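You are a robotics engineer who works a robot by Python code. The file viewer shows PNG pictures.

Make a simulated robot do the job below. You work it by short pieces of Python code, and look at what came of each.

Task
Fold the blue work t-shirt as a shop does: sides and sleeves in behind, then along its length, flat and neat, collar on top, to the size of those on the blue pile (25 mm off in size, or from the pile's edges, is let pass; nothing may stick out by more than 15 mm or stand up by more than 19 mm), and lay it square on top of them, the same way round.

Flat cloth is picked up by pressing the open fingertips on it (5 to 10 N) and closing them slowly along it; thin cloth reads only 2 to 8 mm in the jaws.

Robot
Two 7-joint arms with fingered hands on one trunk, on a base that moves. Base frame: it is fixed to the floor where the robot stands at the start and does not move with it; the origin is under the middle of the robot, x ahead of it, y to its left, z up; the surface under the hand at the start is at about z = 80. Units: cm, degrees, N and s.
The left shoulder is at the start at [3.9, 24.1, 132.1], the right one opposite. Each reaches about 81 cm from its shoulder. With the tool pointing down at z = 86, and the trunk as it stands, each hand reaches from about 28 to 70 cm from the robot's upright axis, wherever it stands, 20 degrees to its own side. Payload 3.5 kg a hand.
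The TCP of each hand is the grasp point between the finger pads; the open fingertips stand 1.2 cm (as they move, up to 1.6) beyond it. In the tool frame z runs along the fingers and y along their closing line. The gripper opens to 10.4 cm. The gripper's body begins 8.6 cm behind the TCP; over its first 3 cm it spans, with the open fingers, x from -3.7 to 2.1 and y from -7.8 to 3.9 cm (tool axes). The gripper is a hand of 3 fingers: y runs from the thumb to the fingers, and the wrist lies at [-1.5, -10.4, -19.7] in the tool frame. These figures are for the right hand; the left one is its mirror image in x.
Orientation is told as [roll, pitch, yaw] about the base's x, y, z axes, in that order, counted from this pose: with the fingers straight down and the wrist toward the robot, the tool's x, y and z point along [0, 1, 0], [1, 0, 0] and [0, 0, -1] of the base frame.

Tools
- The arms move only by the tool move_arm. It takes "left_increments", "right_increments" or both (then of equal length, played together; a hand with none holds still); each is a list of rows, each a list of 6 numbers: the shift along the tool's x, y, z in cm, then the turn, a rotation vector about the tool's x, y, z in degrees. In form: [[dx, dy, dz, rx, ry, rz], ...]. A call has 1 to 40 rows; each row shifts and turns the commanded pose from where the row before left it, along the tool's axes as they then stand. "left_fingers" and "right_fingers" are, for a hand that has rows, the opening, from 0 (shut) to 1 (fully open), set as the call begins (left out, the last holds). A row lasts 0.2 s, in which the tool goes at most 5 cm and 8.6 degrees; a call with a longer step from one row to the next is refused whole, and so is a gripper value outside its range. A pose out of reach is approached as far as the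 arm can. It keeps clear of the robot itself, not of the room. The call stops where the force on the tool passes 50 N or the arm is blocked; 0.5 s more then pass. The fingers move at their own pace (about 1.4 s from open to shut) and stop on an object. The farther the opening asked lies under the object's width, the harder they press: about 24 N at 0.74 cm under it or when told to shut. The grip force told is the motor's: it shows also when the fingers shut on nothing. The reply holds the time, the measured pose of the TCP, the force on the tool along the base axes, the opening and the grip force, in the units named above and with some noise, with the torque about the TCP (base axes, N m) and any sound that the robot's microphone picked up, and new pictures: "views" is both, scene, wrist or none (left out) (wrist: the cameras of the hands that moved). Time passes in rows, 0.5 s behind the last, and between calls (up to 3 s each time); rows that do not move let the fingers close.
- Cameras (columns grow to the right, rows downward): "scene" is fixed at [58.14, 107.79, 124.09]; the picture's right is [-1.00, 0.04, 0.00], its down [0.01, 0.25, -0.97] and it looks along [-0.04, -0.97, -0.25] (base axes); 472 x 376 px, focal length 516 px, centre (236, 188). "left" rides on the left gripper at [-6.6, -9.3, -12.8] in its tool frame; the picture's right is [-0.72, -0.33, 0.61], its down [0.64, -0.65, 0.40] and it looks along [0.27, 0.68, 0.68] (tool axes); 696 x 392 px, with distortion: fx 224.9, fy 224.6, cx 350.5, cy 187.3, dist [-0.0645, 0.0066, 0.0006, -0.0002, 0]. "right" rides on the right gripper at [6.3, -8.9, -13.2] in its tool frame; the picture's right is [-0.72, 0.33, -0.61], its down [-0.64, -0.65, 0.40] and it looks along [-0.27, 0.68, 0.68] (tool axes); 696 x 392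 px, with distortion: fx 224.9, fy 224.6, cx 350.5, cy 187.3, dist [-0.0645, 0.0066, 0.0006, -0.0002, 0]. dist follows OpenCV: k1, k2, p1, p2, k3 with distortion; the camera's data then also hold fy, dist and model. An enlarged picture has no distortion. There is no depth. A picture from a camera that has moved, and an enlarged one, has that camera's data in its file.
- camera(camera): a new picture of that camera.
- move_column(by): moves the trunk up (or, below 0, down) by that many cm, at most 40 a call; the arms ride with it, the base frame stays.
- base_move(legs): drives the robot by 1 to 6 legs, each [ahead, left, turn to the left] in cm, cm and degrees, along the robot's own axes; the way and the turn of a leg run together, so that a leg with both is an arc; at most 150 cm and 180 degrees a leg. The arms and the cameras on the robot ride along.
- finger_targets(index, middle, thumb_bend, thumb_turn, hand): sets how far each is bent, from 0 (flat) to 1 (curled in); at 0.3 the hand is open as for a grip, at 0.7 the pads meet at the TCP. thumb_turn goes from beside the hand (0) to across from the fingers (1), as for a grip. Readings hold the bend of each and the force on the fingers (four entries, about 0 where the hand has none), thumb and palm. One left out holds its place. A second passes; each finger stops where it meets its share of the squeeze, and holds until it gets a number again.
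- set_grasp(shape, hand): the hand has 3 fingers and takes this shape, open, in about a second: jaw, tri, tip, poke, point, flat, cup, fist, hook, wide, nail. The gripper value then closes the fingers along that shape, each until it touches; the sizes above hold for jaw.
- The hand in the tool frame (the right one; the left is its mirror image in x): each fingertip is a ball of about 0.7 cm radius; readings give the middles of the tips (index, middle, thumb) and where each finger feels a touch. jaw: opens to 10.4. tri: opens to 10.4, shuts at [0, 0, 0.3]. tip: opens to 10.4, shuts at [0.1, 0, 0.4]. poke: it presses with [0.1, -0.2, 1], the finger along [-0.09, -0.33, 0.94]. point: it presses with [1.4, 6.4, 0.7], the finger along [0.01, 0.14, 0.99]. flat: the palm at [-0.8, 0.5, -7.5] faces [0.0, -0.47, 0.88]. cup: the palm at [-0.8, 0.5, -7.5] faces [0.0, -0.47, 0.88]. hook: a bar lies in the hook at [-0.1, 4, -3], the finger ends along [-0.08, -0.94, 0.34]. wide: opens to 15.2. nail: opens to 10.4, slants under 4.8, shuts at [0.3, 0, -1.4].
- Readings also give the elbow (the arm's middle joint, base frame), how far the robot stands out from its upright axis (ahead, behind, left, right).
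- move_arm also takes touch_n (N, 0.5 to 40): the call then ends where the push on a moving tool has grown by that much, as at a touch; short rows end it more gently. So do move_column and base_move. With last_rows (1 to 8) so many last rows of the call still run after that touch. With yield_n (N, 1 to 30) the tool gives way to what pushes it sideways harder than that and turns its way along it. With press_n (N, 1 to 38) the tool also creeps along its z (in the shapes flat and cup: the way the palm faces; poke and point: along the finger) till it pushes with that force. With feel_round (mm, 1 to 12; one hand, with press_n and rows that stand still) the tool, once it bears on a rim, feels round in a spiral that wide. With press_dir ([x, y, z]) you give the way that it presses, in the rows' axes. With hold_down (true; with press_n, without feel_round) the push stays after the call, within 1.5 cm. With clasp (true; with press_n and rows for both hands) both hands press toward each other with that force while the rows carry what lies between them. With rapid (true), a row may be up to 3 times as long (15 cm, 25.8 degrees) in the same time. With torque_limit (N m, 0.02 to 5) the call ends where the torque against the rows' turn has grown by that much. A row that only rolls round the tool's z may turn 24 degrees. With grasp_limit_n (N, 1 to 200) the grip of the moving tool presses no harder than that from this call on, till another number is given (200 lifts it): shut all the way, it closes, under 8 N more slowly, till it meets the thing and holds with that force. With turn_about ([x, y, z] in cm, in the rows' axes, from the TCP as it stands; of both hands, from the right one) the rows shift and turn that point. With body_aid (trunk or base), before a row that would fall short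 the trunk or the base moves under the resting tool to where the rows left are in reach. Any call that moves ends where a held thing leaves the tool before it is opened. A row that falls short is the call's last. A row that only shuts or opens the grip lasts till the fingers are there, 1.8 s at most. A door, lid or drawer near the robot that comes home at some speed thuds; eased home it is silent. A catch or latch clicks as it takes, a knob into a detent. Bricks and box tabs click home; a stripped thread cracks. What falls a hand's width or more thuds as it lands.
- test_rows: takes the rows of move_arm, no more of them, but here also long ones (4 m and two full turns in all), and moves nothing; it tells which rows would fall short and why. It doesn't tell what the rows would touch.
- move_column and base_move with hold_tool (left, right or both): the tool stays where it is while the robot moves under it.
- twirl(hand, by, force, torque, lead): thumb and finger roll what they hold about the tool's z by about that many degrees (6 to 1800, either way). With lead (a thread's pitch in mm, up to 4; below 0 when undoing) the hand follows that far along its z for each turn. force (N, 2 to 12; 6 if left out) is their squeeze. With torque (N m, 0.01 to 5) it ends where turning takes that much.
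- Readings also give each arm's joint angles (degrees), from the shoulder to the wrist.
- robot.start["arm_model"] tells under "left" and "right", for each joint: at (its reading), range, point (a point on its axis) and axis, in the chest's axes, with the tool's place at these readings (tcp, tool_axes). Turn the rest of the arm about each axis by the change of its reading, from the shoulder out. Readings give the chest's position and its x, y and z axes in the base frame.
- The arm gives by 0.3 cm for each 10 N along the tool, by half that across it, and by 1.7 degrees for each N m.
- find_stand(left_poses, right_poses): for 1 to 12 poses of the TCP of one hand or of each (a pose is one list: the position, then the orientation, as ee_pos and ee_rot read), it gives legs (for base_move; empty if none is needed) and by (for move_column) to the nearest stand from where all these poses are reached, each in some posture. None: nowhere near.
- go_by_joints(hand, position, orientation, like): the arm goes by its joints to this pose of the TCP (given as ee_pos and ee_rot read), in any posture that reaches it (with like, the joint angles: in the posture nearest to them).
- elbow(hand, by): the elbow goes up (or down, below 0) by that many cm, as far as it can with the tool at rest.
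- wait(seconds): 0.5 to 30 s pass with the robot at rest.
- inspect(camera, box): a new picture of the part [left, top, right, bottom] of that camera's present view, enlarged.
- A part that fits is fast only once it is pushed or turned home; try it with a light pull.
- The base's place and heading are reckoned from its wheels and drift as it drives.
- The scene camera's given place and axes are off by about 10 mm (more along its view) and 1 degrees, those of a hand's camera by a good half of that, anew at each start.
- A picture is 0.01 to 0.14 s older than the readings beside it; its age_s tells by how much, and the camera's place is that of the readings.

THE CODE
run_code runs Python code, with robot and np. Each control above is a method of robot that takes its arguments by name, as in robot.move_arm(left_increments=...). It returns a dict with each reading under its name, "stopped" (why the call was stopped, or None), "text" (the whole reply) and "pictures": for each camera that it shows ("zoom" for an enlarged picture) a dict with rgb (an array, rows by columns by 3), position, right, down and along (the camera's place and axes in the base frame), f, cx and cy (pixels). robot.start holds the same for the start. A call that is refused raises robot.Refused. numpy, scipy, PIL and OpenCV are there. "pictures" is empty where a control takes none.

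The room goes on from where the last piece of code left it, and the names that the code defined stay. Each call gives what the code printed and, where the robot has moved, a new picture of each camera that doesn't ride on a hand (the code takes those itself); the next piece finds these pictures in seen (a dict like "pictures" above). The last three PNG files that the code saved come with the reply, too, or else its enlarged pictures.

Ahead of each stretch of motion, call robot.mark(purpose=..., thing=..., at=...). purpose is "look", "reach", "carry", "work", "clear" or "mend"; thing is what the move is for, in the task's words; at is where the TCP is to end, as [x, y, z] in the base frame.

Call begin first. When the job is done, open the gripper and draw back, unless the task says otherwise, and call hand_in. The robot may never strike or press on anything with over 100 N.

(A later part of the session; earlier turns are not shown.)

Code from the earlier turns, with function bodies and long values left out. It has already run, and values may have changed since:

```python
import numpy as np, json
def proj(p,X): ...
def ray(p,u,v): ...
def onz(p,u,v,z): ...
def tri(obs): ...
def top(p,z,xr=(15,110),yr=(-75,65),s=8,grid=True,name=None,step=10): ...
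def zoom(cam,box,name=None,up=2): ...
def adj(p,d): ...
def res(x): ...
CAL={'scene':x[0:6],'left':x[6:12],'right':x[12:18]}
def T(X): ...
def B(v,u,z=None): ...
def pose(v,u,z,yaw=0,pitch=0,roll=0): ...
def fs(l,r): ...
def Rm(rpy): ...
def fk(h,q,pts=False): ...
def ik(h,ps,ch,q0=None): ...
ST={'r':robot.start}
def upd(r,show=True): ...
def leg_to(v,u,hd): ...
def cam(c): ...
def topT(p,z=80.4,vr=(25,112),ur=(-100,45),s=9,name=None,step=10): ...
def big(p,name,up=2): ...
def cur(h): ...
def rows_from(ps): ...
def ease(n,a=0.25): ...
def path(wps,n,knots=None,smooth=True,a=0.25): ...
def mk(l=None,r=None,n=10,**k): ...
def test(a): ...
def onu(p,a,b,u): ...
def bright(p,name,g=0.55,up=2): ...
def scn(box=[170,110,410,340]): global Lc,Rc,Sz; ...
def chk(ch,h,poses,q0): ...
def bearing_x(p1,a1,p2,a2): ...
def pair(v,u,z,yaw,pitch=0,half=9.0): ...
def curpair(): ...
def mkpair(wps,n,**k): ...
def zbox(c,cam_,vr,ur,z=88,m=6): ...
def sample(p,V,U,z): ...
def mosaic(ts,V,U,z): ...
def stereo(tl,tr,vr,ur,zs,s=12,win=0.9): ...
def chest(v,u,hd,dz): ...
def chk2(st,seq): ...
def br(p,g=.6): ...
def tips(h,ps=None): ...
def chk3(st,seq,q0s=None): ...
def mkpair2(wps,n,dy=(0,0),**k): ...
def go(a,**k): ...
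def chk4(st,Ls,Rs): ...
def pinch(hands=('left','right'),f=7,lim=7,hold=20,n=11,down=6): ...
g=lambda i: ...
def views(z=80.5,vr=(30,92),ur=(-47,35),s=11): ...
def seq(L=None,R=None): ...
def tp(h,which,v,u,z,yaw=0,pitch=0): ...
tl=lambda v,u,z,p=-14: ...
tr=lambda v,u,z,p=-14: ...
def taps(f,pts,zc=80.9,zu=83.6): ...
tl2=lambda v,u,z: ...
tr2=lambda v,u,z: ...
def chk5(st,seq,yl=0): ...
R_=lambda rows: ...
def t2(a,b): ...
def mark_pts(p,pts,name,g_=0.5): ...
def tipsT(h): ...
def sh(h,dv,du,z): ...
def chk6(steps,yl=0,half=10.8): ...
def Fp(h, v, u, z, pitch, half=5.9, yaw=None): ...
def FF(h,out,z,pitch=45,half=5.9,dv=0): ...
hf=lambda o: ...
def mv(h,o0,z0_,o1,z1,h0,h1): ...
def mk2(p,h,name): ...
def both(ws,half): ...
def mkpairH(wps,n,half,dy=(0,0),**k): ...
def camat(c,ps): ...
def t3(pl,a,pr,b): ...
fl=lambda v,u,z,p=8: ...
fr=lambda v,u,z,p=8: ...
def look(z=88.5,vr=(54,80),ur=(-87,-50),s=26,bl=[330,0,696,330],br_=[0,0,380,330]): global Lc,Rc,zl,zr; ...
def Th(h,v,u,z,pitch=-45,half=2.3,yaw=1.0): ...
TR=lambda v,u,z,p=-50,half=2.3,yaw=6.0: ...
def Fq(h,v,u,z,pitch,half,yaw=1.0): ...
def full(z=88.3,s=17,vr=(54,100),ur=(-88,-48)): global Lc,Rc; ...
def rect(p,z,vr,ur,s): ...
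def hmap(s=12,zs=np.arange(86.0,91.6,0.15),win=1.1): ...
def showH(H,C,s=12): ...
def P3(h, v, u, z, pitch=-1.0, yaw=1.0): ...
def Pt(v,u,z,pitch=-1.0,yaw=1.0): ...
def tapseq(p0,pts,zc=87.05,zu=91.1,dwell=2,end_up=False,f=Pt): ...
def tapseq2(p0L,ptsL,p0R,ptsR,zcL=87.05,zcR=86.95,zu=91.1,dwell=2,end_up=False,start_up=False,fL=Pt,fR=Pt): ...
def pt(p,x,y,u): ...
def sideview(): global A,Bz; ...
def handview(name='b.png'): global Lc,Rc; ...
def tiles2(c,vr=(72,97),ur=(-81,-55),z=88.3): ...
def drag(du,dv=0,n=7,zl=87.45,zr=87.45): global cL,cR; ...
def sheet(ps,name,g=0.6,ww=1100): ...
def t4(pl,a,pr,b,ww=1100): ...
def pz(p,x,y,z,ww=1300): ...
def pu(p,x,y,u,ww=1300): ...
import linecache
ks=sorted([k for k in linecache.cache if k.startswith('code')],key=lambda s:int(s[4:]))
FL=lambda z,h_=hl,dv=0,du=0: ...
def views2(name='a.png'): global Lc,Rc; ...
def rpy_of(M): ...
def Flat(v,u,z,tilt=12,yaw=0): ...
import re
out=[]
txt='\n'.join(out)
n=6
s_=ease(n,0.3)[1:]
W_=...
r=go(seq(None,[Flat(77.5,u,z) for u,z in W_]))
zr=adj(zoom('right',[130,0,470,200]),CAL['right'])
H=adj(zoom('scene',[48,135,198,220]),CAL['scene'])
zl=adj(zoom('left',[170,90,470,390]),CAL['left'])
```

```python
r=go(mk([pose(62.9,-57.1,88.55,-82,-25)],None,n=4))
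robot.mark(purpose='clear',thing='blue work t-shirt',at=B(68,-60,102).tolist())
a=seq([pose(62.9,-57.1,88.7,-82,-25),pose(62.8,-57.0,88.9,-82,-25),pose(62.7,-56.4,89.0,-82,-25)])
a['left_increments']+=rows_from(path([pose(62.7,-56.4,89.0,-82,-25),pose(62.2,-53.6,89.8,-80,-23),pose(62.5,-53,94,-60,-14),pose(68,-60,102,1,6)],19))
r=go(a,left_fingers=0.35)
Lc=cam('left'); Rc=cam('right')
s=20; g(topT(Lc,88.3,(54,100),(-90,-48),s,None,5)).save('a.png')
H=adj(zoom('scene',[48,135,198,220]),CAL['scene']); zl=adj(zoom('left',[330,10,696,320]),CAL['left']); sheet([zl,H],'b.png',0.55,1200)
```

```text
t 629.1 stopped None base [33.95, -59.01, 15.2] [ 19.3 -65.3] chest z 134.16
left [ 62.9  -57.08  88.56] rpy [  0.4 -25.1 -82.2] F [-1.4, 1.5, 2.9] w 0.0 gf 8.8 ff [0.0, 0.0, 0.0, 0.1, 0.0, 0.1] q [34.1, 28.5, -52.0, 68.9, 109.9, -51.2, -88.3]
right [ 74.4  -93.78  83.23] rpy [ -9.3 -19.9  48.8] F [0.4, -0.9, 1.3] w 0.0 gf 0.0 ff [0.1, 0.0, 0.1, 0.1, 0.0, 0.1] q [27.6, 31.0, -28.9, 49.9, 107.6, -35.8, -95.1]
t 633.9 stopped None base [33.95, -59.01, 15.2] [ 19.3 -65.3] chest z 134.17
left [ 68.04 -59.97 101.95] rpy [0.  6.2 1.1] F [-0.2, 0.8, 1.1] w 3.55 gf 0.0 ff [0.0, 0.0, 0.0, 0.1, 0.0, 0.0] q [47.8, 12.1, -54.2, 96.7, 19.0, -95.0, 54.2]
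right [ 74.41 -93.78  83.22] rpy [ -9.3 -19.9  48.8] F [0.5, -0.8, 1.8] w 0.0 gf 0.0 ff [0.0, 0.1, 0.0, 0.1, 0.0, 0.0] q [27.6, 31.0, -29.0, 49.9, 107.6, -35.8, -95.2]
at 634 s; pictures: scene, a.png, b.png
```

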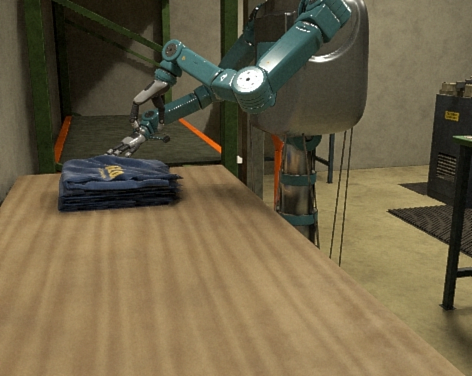

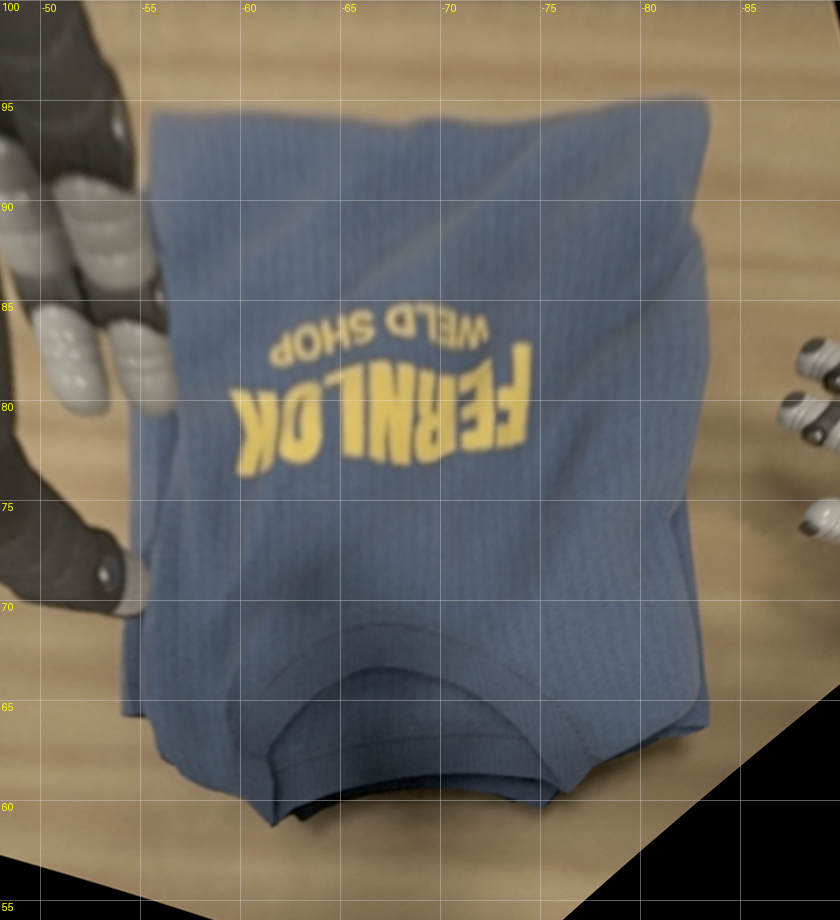

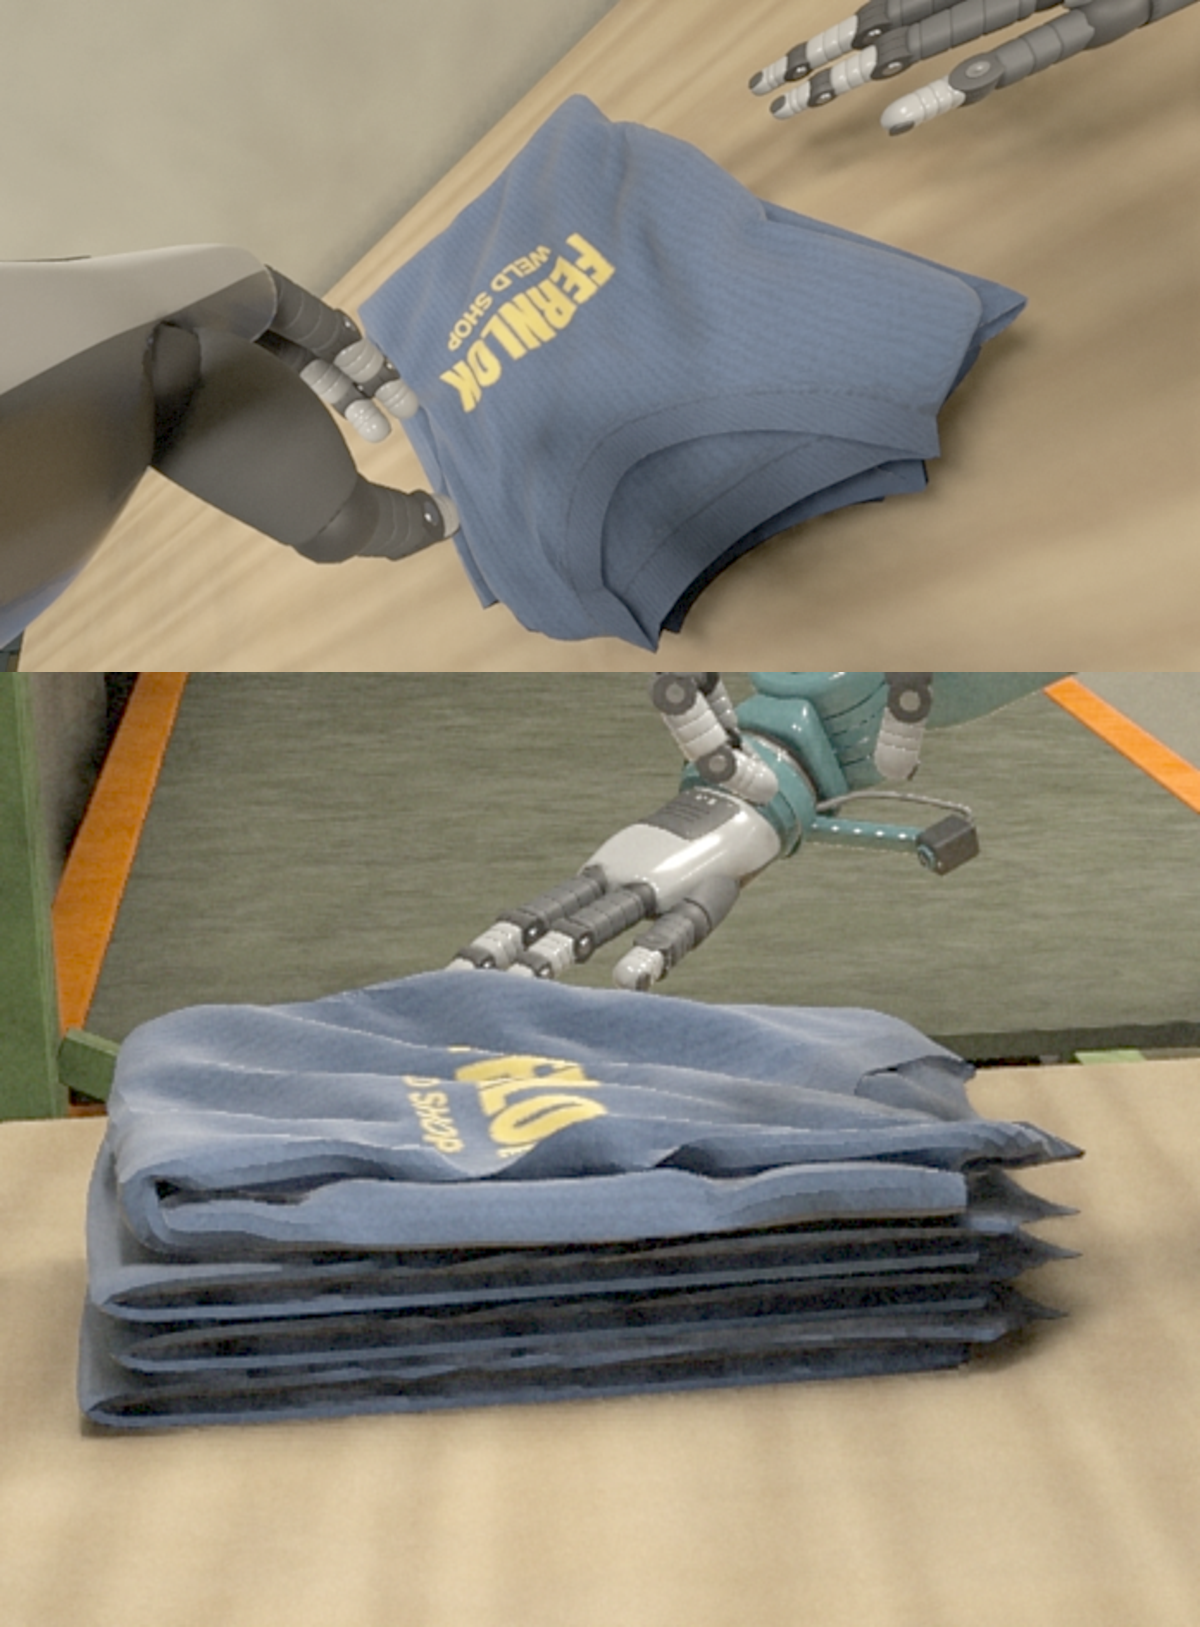

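```python
robot.mark(purpose='mend',thing='blue work t-shirt',at=Flat(70.5,-80,87.1)[:3])
a=mk(None,[Flat(76,-86,91.8),Flat(72.8,-81,92),Flat(72.3,-80,90),Flat(72.3,-80,87.1)],n=12)
r=go(a); print(tips('right'))
r=go(seq(None,[Flat(72.3-1.7*k,-80,87.05) for k in ease(6,0.3)[1:]])); print(tips('right'))
def check(z=88.3):
    global Lc,Rc,H,zl,zr
    Lc=cam('left'); Rc=cam('right')
    g(topT(Lc,z,(54,100),(-90,-48),20,None,5)).save('a.png')
    H=adj(zoom('scene',[48,135,198,220]),CAL['scene']); zr=adj(zoom('right',[130,0,470,200]),CAL['right']); sheet([zr,H],'b.png',0.55,1200)
check()
```

```text
t 636.8 stopped None base [33.95, -59.01, 15.2] [ 19.3 -65.3] chest z 134.09
left [ 68.03 -59.94 101.95] rpy [0.  6.1 1. ] F [-0.2, 0.5, 1.1] w 3.55 gf 0.1 ff [0.0, 0.0, 0.1, 0.0, 0.1, 0.1] q [47.8, 12.2, -54.2, 96.9, 19.0, -95.1, 54.1]
right [ 69.17 -86.46  81.96] rpy [ -8.7 -20.4  48.5] F [0.2, -0.9, 3.5] w 0.0 gf 0.1 ff [0.0, 0.1, 0.0, 0.0, 0.1, 0.1] q [18.2, 34.3, -38.5, 70.2, 98.4, -20.1, -77.4]
[[ 73.5 -79.2  87.6]
 [ 75.9 -80.2  87.7]
 [ 68.2 -80.3  87.7]]
t 638.9 stopped None base [33.95, -59.01, 15.2] [ 19.3 -65.3] chest z 134.09
left [ 68.04 -59.93 101.94] rpy [0.  6.1 1. ] F [-0.5, 0.4, 0.6] w 3.55 gf 0.1 ff [0.0, 0.1, 0.0, 0.0, 0.0, 0.0] q [47.8, 12.2, -54.2, 96.9, 19.0, -95.1, 54.1]
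right [ 67.61 -86.63  81.78] rpy [ -9.  -20.4  48.6] F [2.9, -0.6, 4.7] w 0.0 gf 0.0 ff [0.0, 0.0, 0.1, 0.0, 0.1, 0.1] q [15.4, 36.0, -38.5, 73.8, 97.5, -18.2, -76.2]
[[ 71.9 -79.5  87.1]
 [ 74.2 -80.1  87.3]
 [ 66.6 -80.5  87.6]]
at 639 s; pictures: scene, a.png, b.png
```

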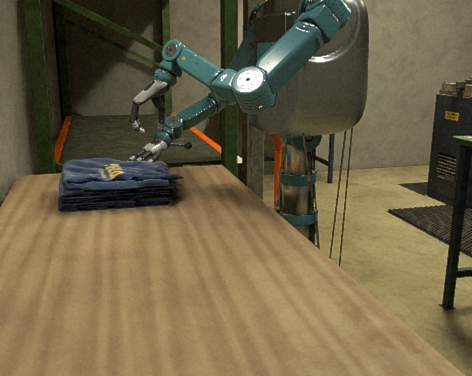

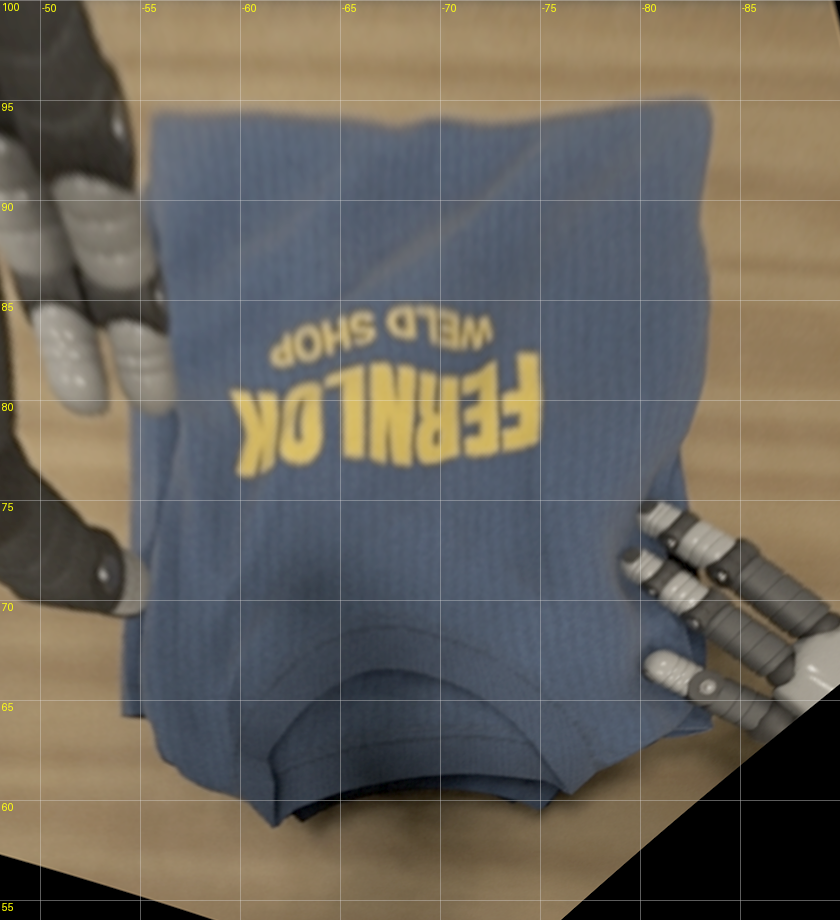

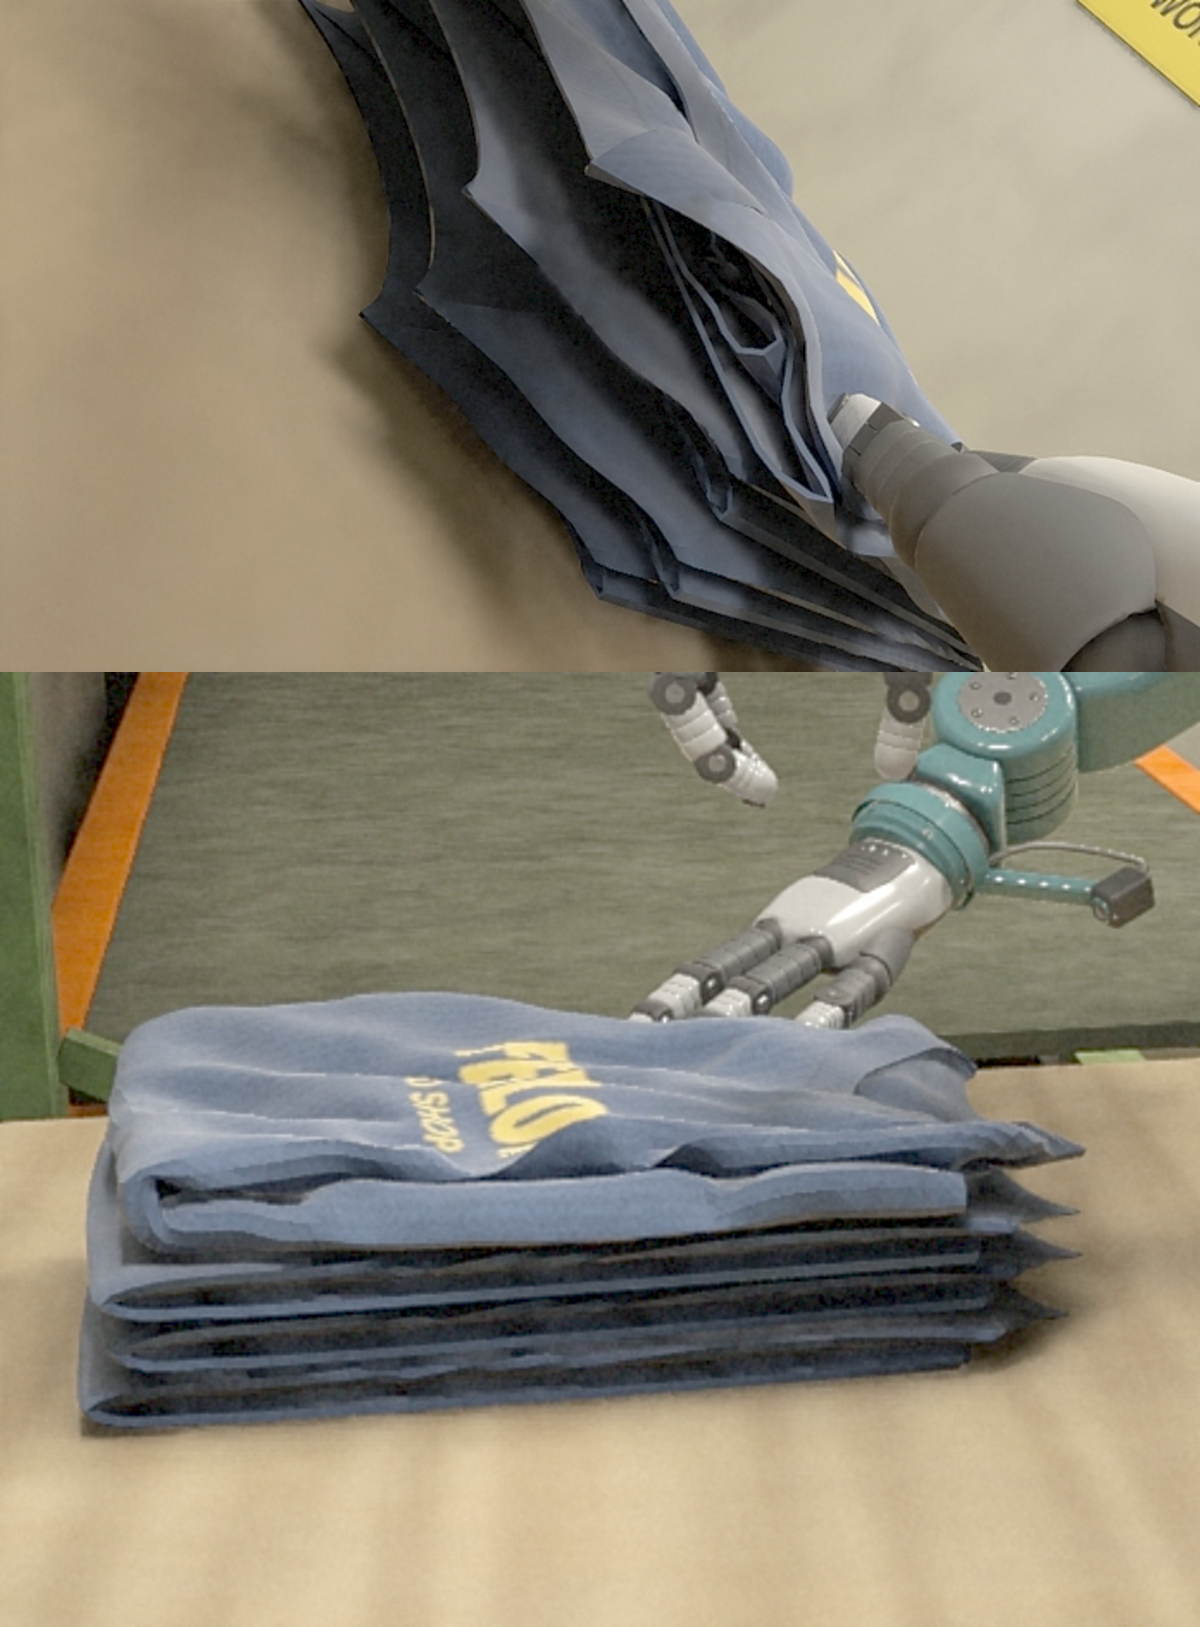

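```python
for dz in (2,-3,-8,-12):
    ch=chest(19.3,-65.3,1.7,dz); q=np.array(ST['r']['right_joint angles'],float); out=[]
    for w in [(76,-80.3,92),(82,-80.3,92),(82,-80.3,87),(86,-80.3,87),(89.5,-80.3,92),(89.5,-80.3,87)]:
        q,e=ik('right',Flat(*w),ch,q); out.append((round(float(e),1),int(q[3]),int(q[5])))
    print(dz,out)
```

```text
2 [(0.0, 72, -22), (0.0, 52, -30), (0.0, 26, -36), (2.2, 11, -36), (2.1, 11, -37), (4.7, 11, -33)]
-3 [(0.0, 86, -28), (0.0, 68, -33), (0.0, 55, -33), (0.0, 33, -37), (0.0, 30, -40), (1.6, 11, -38)]
-8 [(0.0, 97, -36), (0.0, 81, -39), (0.0, 72, -35), (0.0, 57, -38), (0.0, 53, -42), (0.0, 39, -40)]
-12 [(0.0, 105, -41), (0.0, 90, -44), (0.0, 82, -39), (0.0, 70, -41), (0.0, 65, -46), (0.0, 56, -42)]
at 639 s; pictures: none, as the robot has not moved
```

```python
r=go(seq(None,[Flat(70.7,-80,88.4),Flat(71,-80,90.3),Flat(72.5,-80.1,91.8),Flat(74.5,-80.2,92.2)]))
r=upd(robot.move_column(by=-9.5,hold_tool='right'))
robot.mark(purpose='work',thing='blue work t-shirt',at=Flat(89.5,-80.5,87)[:3])
P=[Flat(v,-80.4,z) for v,z in ((76.5,92.3),(79,92.3),(81.2,91.8),(82,90.5),(82,88.8),(82,87.5),(82,86.9),(82,86.9),(82,86.9),(82,88.4),(82.4,90.5),(84,91.8),(86.5,92),(88.6,91.6),(89.5,90.4),(89.5,88.8),(89.5,87.5),(89.5,86.9),(89.5,86.9),(89.5,86.9),(89.5,88.4),(89.3,90.5),(88.5,92.5))]
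r=go(seq(None,P))
sideview()
Lc=cam('left'); Rc=cam('right'); zr=adj(zoom('right',[130,0,470,200]),CAL['right']); sheet([zr,Lc],'b.png',0.55,1200)
```

```text
t 640.3 stopped None base [33.95, -59.01, 15.2] [ 19.3 -65.3] chest z 134.11
left [ 68.07 -59.93 101.97] rpy [0.  6.1 1. ] F [-0.3, 0.3, 1.2] w 3.55 gf 0.0 ff [0.0, 0.1, 0.1, 0.1, 0.1, 0.1] q [47.8, 12.2, -54.2, 96.9, 19.0, -95.1, 54.1]
right [ 71.31 -86.56  86.68] rpy [ -9.1 -19.9  49.1] F [0.1, -0.7, 0.8] w 9.58 gf 0.1 ff [0.1, 0.1, 0.0, 0.0, 0.0, 0.0] q [25.2, 40.8, -46.3, 77.2, 87.8, -19.0, -57.2]
t 642.4 stopped None base [33.95, -59.01, 15.2] [ 19.3 -65.3] chest z 124.67
left [ 68.15 -59.91  92.54] rpy [0.  6.1 1.1] F [-0.1, 0.5, 0.8] w 3.55 gf 0.0 ff [0.0, 0.0, 0.0, 0.0, 0.1, 0.0] q [38.5, 3.4, -40.0, 101.3, 4.2, -100.5, 40.3]
right [ 71.29 -86.64  86.72] rpy [ -9.2 -19.9  49.1] F [0.0, -1.2, 1.7] w 9.58 gf 0.0 ff [0.0, 0.1, 0.0, 0.0, 0.0, 0.1] q [25.9, 51.3, -40.1, 100.2, 63.4, -27.4, -23.9]
t 647.4 stopped None base [33.95, -59.01, 15.2] [ 19.3 -65.3] chest z 124.64
left [ 68.11 -59.91  92.5 ] rpy [0.  6.1 1. ] F [-0.3, 0.2, 0.9] w 3.55 gf 0.1 ff [0.1, 0.1, 0.0, 0.1, 0.0, 0.0] q [38.5, 3.4, -40.1, 101.4, 4.2, -100.6, 40.4]
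right [ 85.36 -86.84  87.06] rpy [ -9.  -19.9  48.5] F [0.6, -0.5, 1.1] w 9.58 gf 0.1 ff [0.0, 0.0, 0.0, 0.0, 0.0, 0.0] q [50.2, 31.5, -43.5, 58.1, 87.8, -35.5, -57.4]
at 647 s; pictures: scene, a.png, b.png
```

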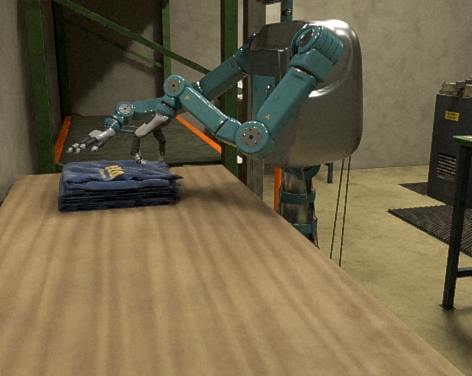

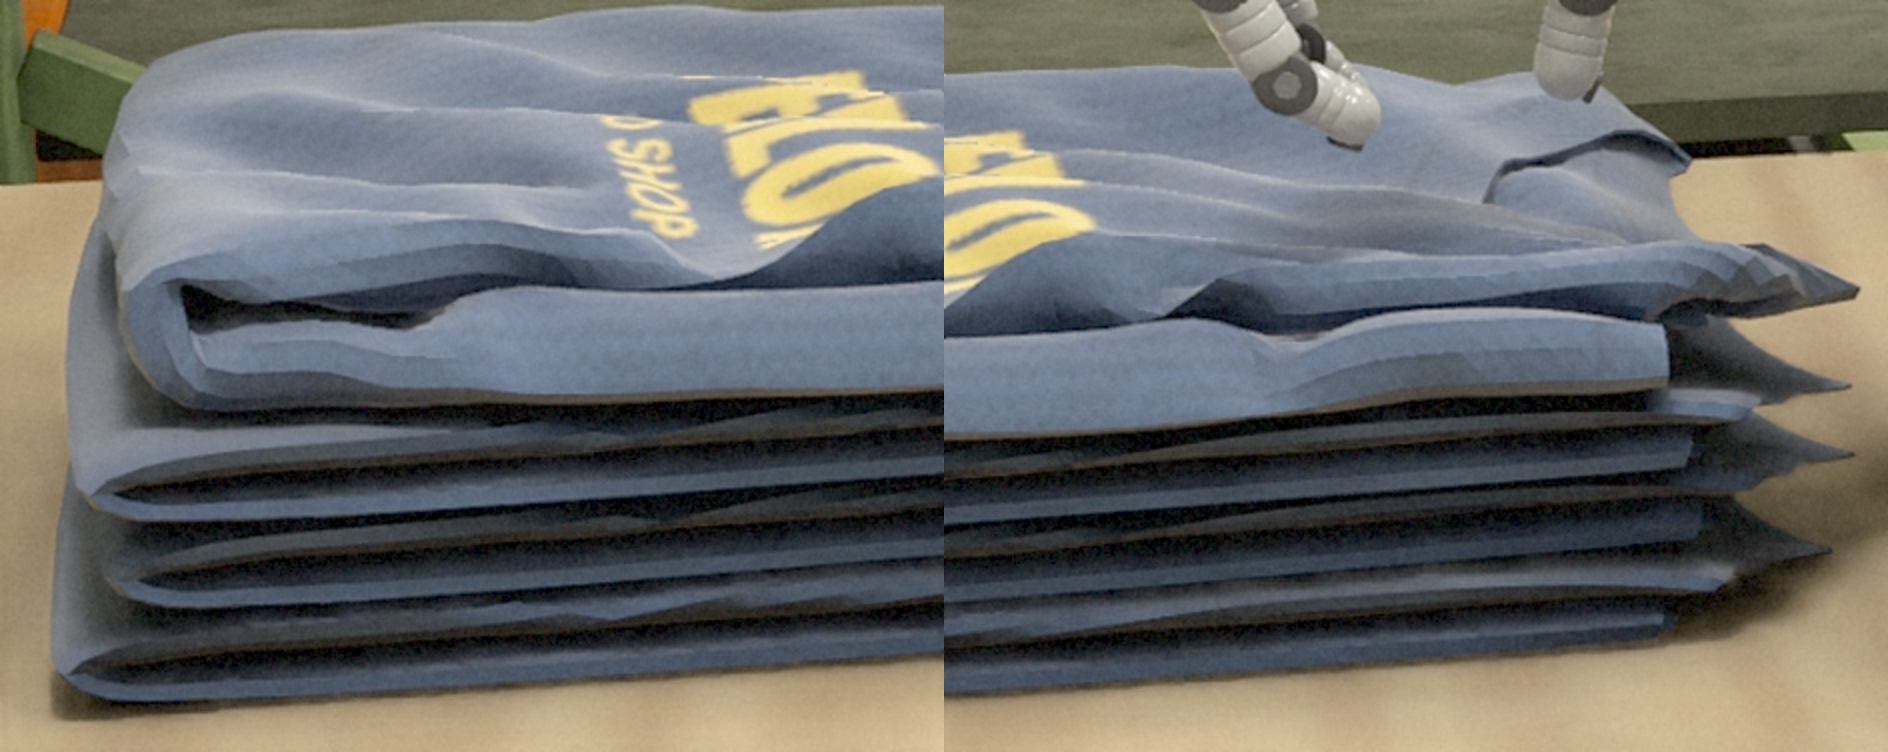

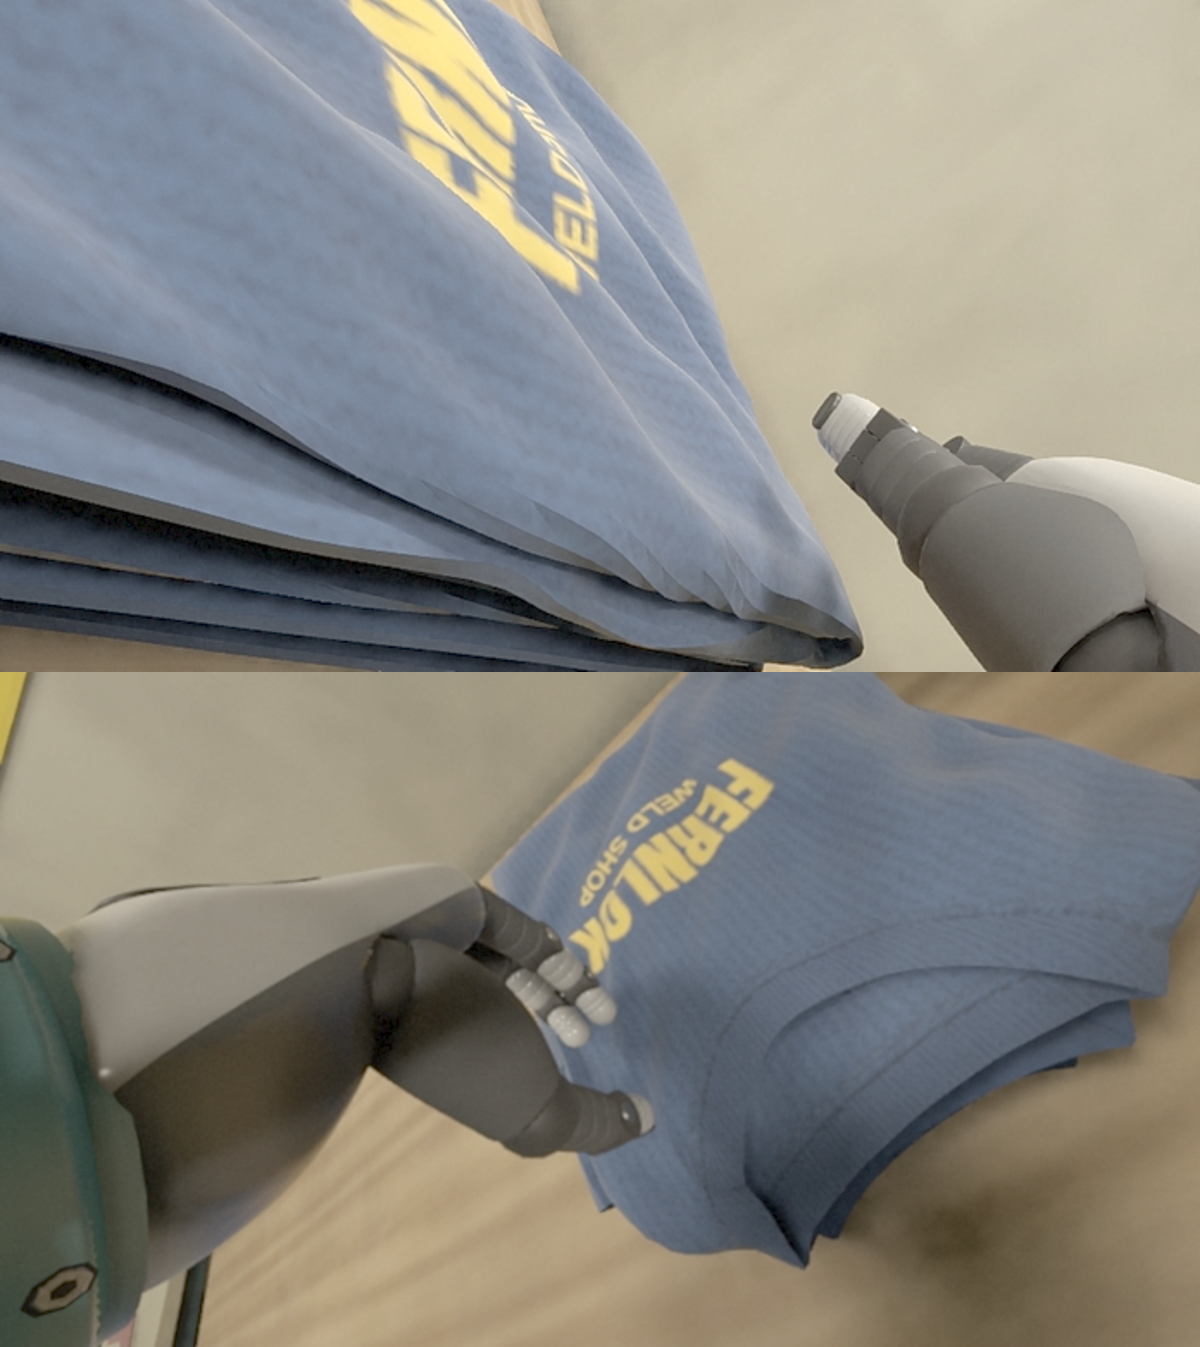

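```python
robot.mark(purpose='work',thing='blue work t-shirt',at=B(82,-57.3,87.4).tolist())
pR=Pt(87.0,-80.8,93.2)
a=mk([Pt(75,-58.3,92.6,2),Pt(82,-57.3,92.0)],[pose(86,-84,92,25,-10,-4),pR],n=12); test(a)
r=go(a,left_fingers=0.8)
r=upd(robot.set_grasp(shape='jaw',hand='right'))
r=upd(robot.move_column(by=-4,hold_tool='both'))
L,R=tapseq2((82,-57.3),[(82,-57.3),(87.0,-56.9),(87.2,-60.0)],(87.0,-80.8),[(87.6,-80.8),(87.6,-77.6),(84.5,-79.2)],start_up=True,end_up=True,zu=91.4,zcR=87.05)
L=[L[0]]*2+L; R=[Pt(87.2,-80.8,92.8),Pt(87.3,-80.8,92.2)]+R
test(seq(L,R)); r=go(seq(L,R),right_fingers=0.8)
sideview()
```

```text
every row is in reach
left fingertips at the last pose, as now bent (base frame): [[95.7, -36.6, 91.9], [95.3, -35.0, 91.9], [90.5, -37.3, 91.9]]
right fingertips at the last pose, as now bent (base frame): [[112.4, -54.8, 96.2], [114.0, -56.7, 95.8], [107.7, -53.0, 98.4]]
t 650.4 stopped None base [33.95, -59.01, 15.2] [ 19.3 -65.3] chest z 124.64
left [ 82.01 -57.32  92.29] rpy [-0.1 -0.7  1. ] F [-0.6, 0.4, 0.5] w 8.62 gf 0.1 ff [0.1, 0.0, 0.0, 0.0, 0.0, 0.0] q [56.5, 5.0, -44.9, 69.2, 13.6, -75.3, 39.7]
right [ 86.96 -80.85  93.61] rpy [ 0.1 -1.   1. ] F [-0.6, -1.7, -0.1] w 9.58 gf 0.1 ff [0.1, 0.0, 0.0, 0.0, 0.1, 0.1] q [63.6, 17.3, -48.8, 63.0, 28.5, -66.9, 34.0]
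t 651.3 stopped None base [33.95, -59.01, 15.2] [ 19.3 -65.3] chest z 124.64
left [ 81.99 -57.29  92.27] rpy [-0.1 -0.7  1. ] F [-0.7, 0.2, 0.7] w 8.62 gf 0.0 ff [0.1, 0.1, 0.0, 0.1, 0.1, 0.0] q [56.5, 5.1, -44.9, 69.3, 13.6, -75.3, 39.8]
right [ 86.95 -80.86  93.59] rpy [ 0.1 -1.1  1.1] F [-0.7, -1.4, 0.1] w 9.69 gf 0.1 ff [0.0, 0.1, 0.0, 0.0, 0.1, 0.0] q [63.6, 17.4, -48.9, 63.0, 28.5, -66.8, 33.9]
t 652.8 stopped None base [33.95, -59.01, 15.2] [ 19.3 -65.3] chest z 120.79
left [ 81.96 -57.33  92.29] rpy [-0.1 -0.7  1. ] F [-0.2, 0.6, 0.8] w 8.62 gf 0.0 ff [0.0, 0.0, 0.0, 0.0, 0.1, 0.0] q [59.8, 6.4, -44.3, 76.3, 15.3, -82.7, 40.3]
right [ 87.07 -80.87  93.66] rpy [ 0.1 -1.1  1.1] F [-0.1, -1.6, 0.1] w 10.25 gf 0.0 ff [0.0, 0.0, 0.0, 0.1, 0.0, 0.0] q [67.3, 19.8, -48.5, 70.0, 30.4, -73.4, 35.3]
every row is in reach
left fingertips at the last pose, as now bent (base frame): [[103.7, -37.4, 91.4], [103.2, -35.8, 91.4], [94.0, -39.2, 91.3]]
right fingertips at the last pose, as now bent (base frame): [[105.9, -55.3, 91.5], [106.5, -56.9, 91.4], [94.8, -58.8, 91.3]]
t 655.5 stopped stopped in row 12 (right hand): the held thing left the tool; the commanded pose is now the measured one base [33.95, -59.01, 15.2] [ 19.3 -65.3] chest z 120.78
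left [ 82.8  -57.17  91.37] rpy [-0.2 -1.3  1. ] F [-0.3, 1.0, 1.1] w 8.29 gf 0.1 ff [0.0, 0.0, 0.0, 0.1, 0.0, 0.1] q [59.4, 5.6, -43.6, 73.4, 14.2, -79.7, 39.3]
right [ 87.53 -80.3   91.35] rpy [ 0.1 -1.1  1.1] F [-0.2, -1.8, -0.5] w 8.51 gf 0.0 ff [0.0, 0.0, 0.0, 0.0, 0.0, 0.0] q [65.8, 17.6, -48.3, 66.0, 28.4, -70.0, 34.7]
at 655 s; pictures: scene, a.png
```

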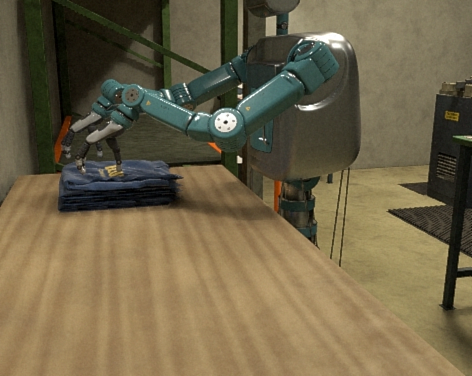

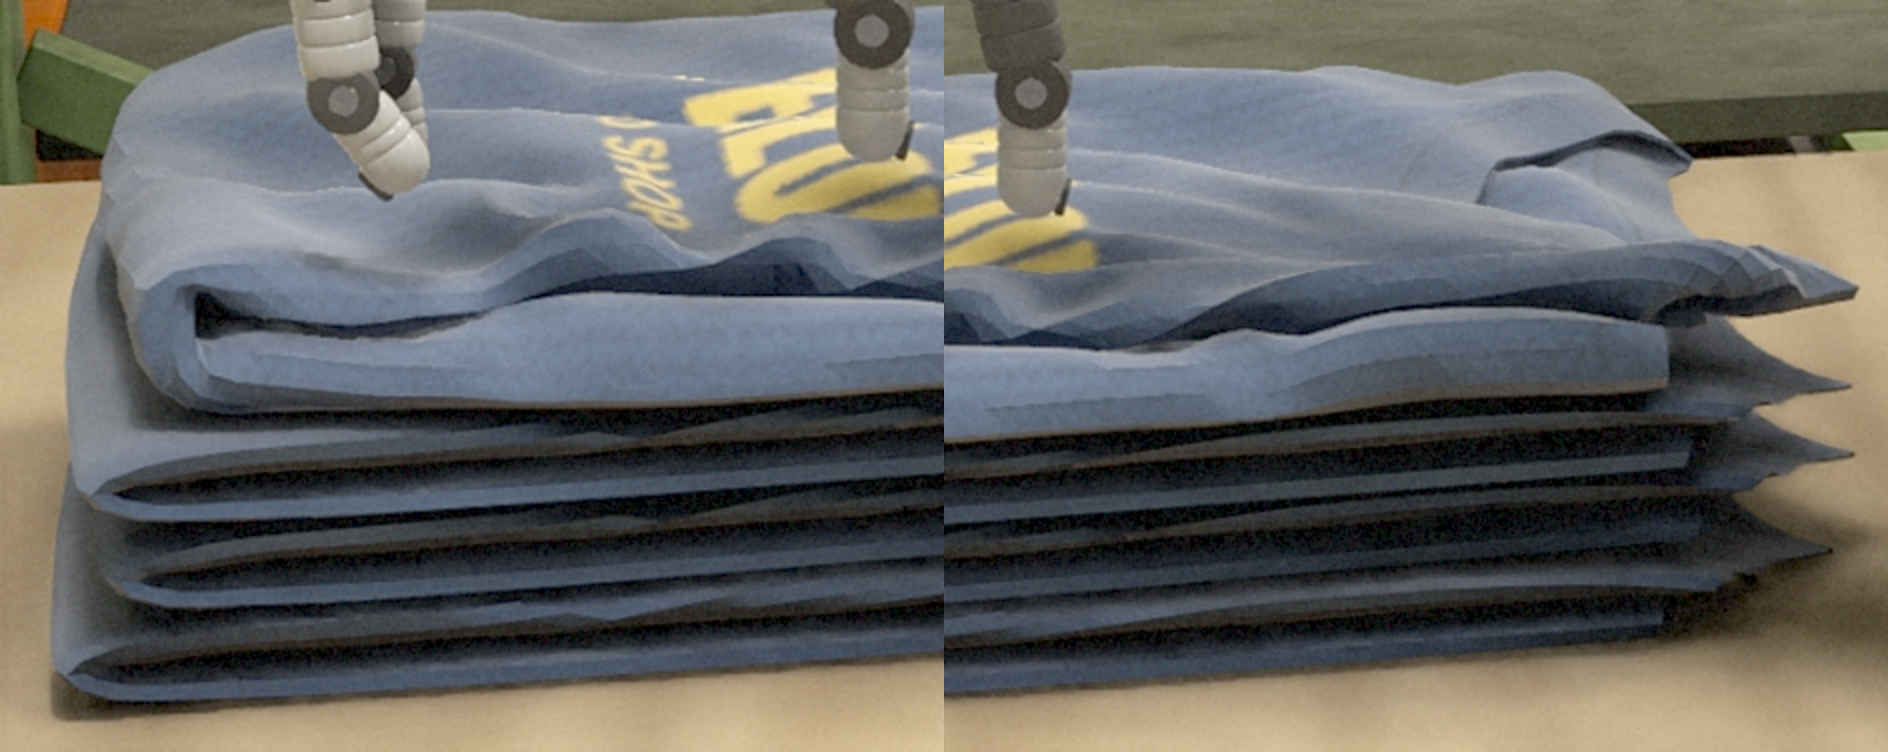

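```python
h8=hf(0.8)
FLw=lambda v,u,z,y=-30: Fq('left',v,u,z,0,h8,y)
L=[FLw(88.0,-57.3,91.5,-4),FLw(88.6,-57.3,91.6,-11),FLw(89.3,-57.3,91.6,-18),FLw(89.8,-57.3,91.4,-25),FLw(90.0,-57.3,90.6),FLw(90.0,-57.3,89.2),FLw(90.0,-57.3,88.0),FLw(90.1,-57.3,87.4),
   FLw(90.5,-57.3,87.3),FLw(91.0,-57.3,87.3),FLw(91.4,-57.3,87.3),FLw(91.5,-57.3,87.1),FLw(91.5,-57.3,87.1),FLw(91.5,-57.3,88.5),FLw(91.6,-57.3,90.4),FLw(92.0,-57.0,91.2),FLw(92.6,-56.7,90.6),FLw(92.7,-56.6,88.6),FLw(92.7,-56.6,87.1),FLw(92.7,-56.6,87.1),FLw(92.7,-56.6,87.1),FLw(92.7,-56.6,88.6),FLw(92.6,-56.6,90.6),FLw(92.4,-56.6,91.5)]
_,R=tapseq2((0,0),[(0,0),(0,0)],(87.5,-80.3),[(87.6,-77.7),(87.5,-74.6)],start_up=True,end_up=True,zu=91.3,zcR=87.05)
R=[Pt(87.5,-80.3,91.2)]*2+R; R+=[R[-1]]*(len(L)-len(R))
test(seq(L,R)); r=go(seq(L,R),right_fingers=0.86)
sideview()
```

```text
every row is in reach
left fingertips at the last pose, as now bent (base frame): [[102.9, -34.4, 91.5], [103.4, -32.8, 91.4], [93.6, -31.0, 91.6]]
right fingertips at the last pose, as now bent (base frame): [[107.1, -50.4, 91.3], [107.4, -52.1, 91.3], [97.7, -53.4, 91.2]]
t 661.0 stopped None base [33.95, -59.01, 15.2] [ 19.3 -65.3] chest z 120.76
left [ 88.09 -54.42  91.84] rpy [ -0.1   0.2 -30.1] F [-0.9, 1.2, 1.1] w 8.29 gf 0.0 ff [0.1, 0.1, 0.0, 0.1, 0.0, 0.0] q [71.3, 4.8, -38.1, 44.2, 42.9, -63.2, -10.8]
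right [ 87.5  -74.62  91.59] rpy [ 0.1 -1.1  1.1] F [0.4, -0.8, -0.2] w 8.84 gf 0.1 ff [0.0, 0.0, 0.0, 0.0, 0.0, 0.1] q [68.0, 10.0, -50.3, 61.5, 24.8, -71.0, 38.6]
at 661 s; pictures: scene, a.png
```

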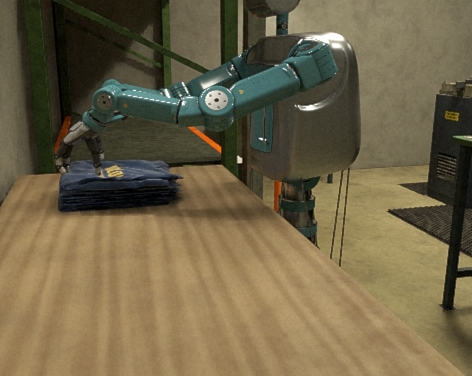

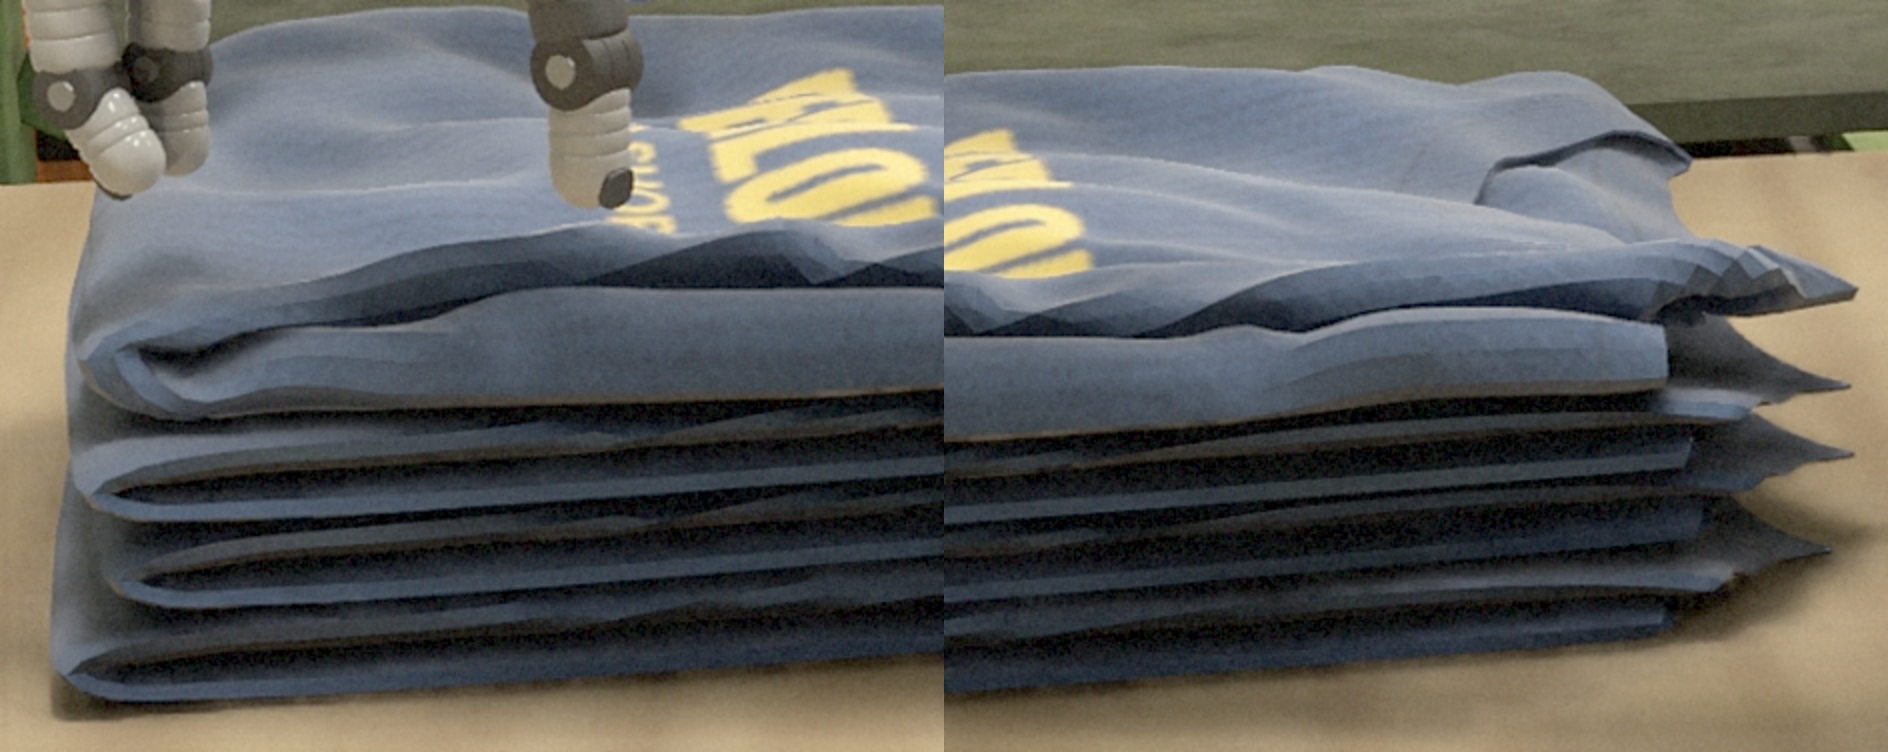

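```python
fLt=lambda v,u,z: Fq('left',v,u,z,-2,h8,-24)
L,R=tapseq2((92.4,-56.6),[(92.6,-59.7),(92.5,-62.7)],(87.5,-74.6),[(85.0,-77.5),(85.0,-80.3)],start_up=True,zu=91.4,zcL=87.1,zcR=87.1,fL=fLt)
L2,R2=tapseq2((92.5,-62.7),[(90,-55,91.6),(87,-51,91.6),(85,-48,91.6)],(85.0,-80.3),[(87.6,-71.6),(87.6,-68.6),(87.4,-65.7)],end_up=True,zu=91.4,zcL=87.1,zcR=87.1,fL=fLt)
L2=L2[:2]+path([L2[1],fLt(90,-56,93),fLt(86,-49,95)],10)[1:]; L2+=[L2[-1]]*(len(R2)-len(L2))
print(len(L),len(L2)); test(seq(L,R))
r=go(seq(L,R))
if r:
    r=go(seq(L2,R2))
sideview(); handview()
```

```text
15 30
every row is in reach
left fingertips at the last pose, as now bent (base frame): [[104.4, -40.3, 87.1], [104.8, -38.6, 87.1], [94.9, -37.9, 86.8]]
right fingertips at the last pose, as now bent (base frame): [[106.2, -56.5, 87.1], [106.7, -58.2, 87.1], [96.2, -59.6, 87.0]]
t 664.2 stopped None base [33.95, -59.01, 15.2] [ 19.3 -65.3] chest z 120.82
left [ 87.97 -61.09  87.79] rpy [  0.   -2.1 -24.3] F [-1.0, 0.9, 9.5] w 8.18 gf 0.1 ff [0.0, 0.1, 0.0, 0.0, 0.0, 0.1] q [71.1, -2.2, -49.5, 36.9, 39.5, -51.4, 4.3]
right [ 85.03 -80.24  87.84] rpy [ 0.2 -1.5  1.1] F [-0.5, -0.9, 6.5] w 8.95 gf 0.0 ff [0.0, 0.0, 0.0, 0.1, 0.0, 0.0] q [59.8, 20.2, -49.5, 72.5, 25.6, -68.7, 38.8]
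t 670.7 stopped None base [33.95, -59.01, 15.2] [ 19.3 -65.3] chest z 120.8
left [ 81.39 -47.16  94.69] rpy [  0.   -2.1 -23.7] F [-0.7, 0.8, 1.5] w 8.14 gf 0.1 ff [0.0, 0.0, 0.0, 0.0, 0.1, 0.0] q [61.3, 27.9, -43.0, 83.4, 46.6, -71.5, 10.0]
right [ 87.57 -65.72  91.18] rpy [-0.3 -0.6  0.8] F [0.4, -1.1, 0.3] w 9.18 gf 0.1 ff [0.1, 0.1, 0.0, 0.0, 0.0, 0.0] q [81.6, -1.5, -77.3, 43.4, 40.8, -62.0, 52.3]
at 671 s; pictures: scene, a.png, b.png
```

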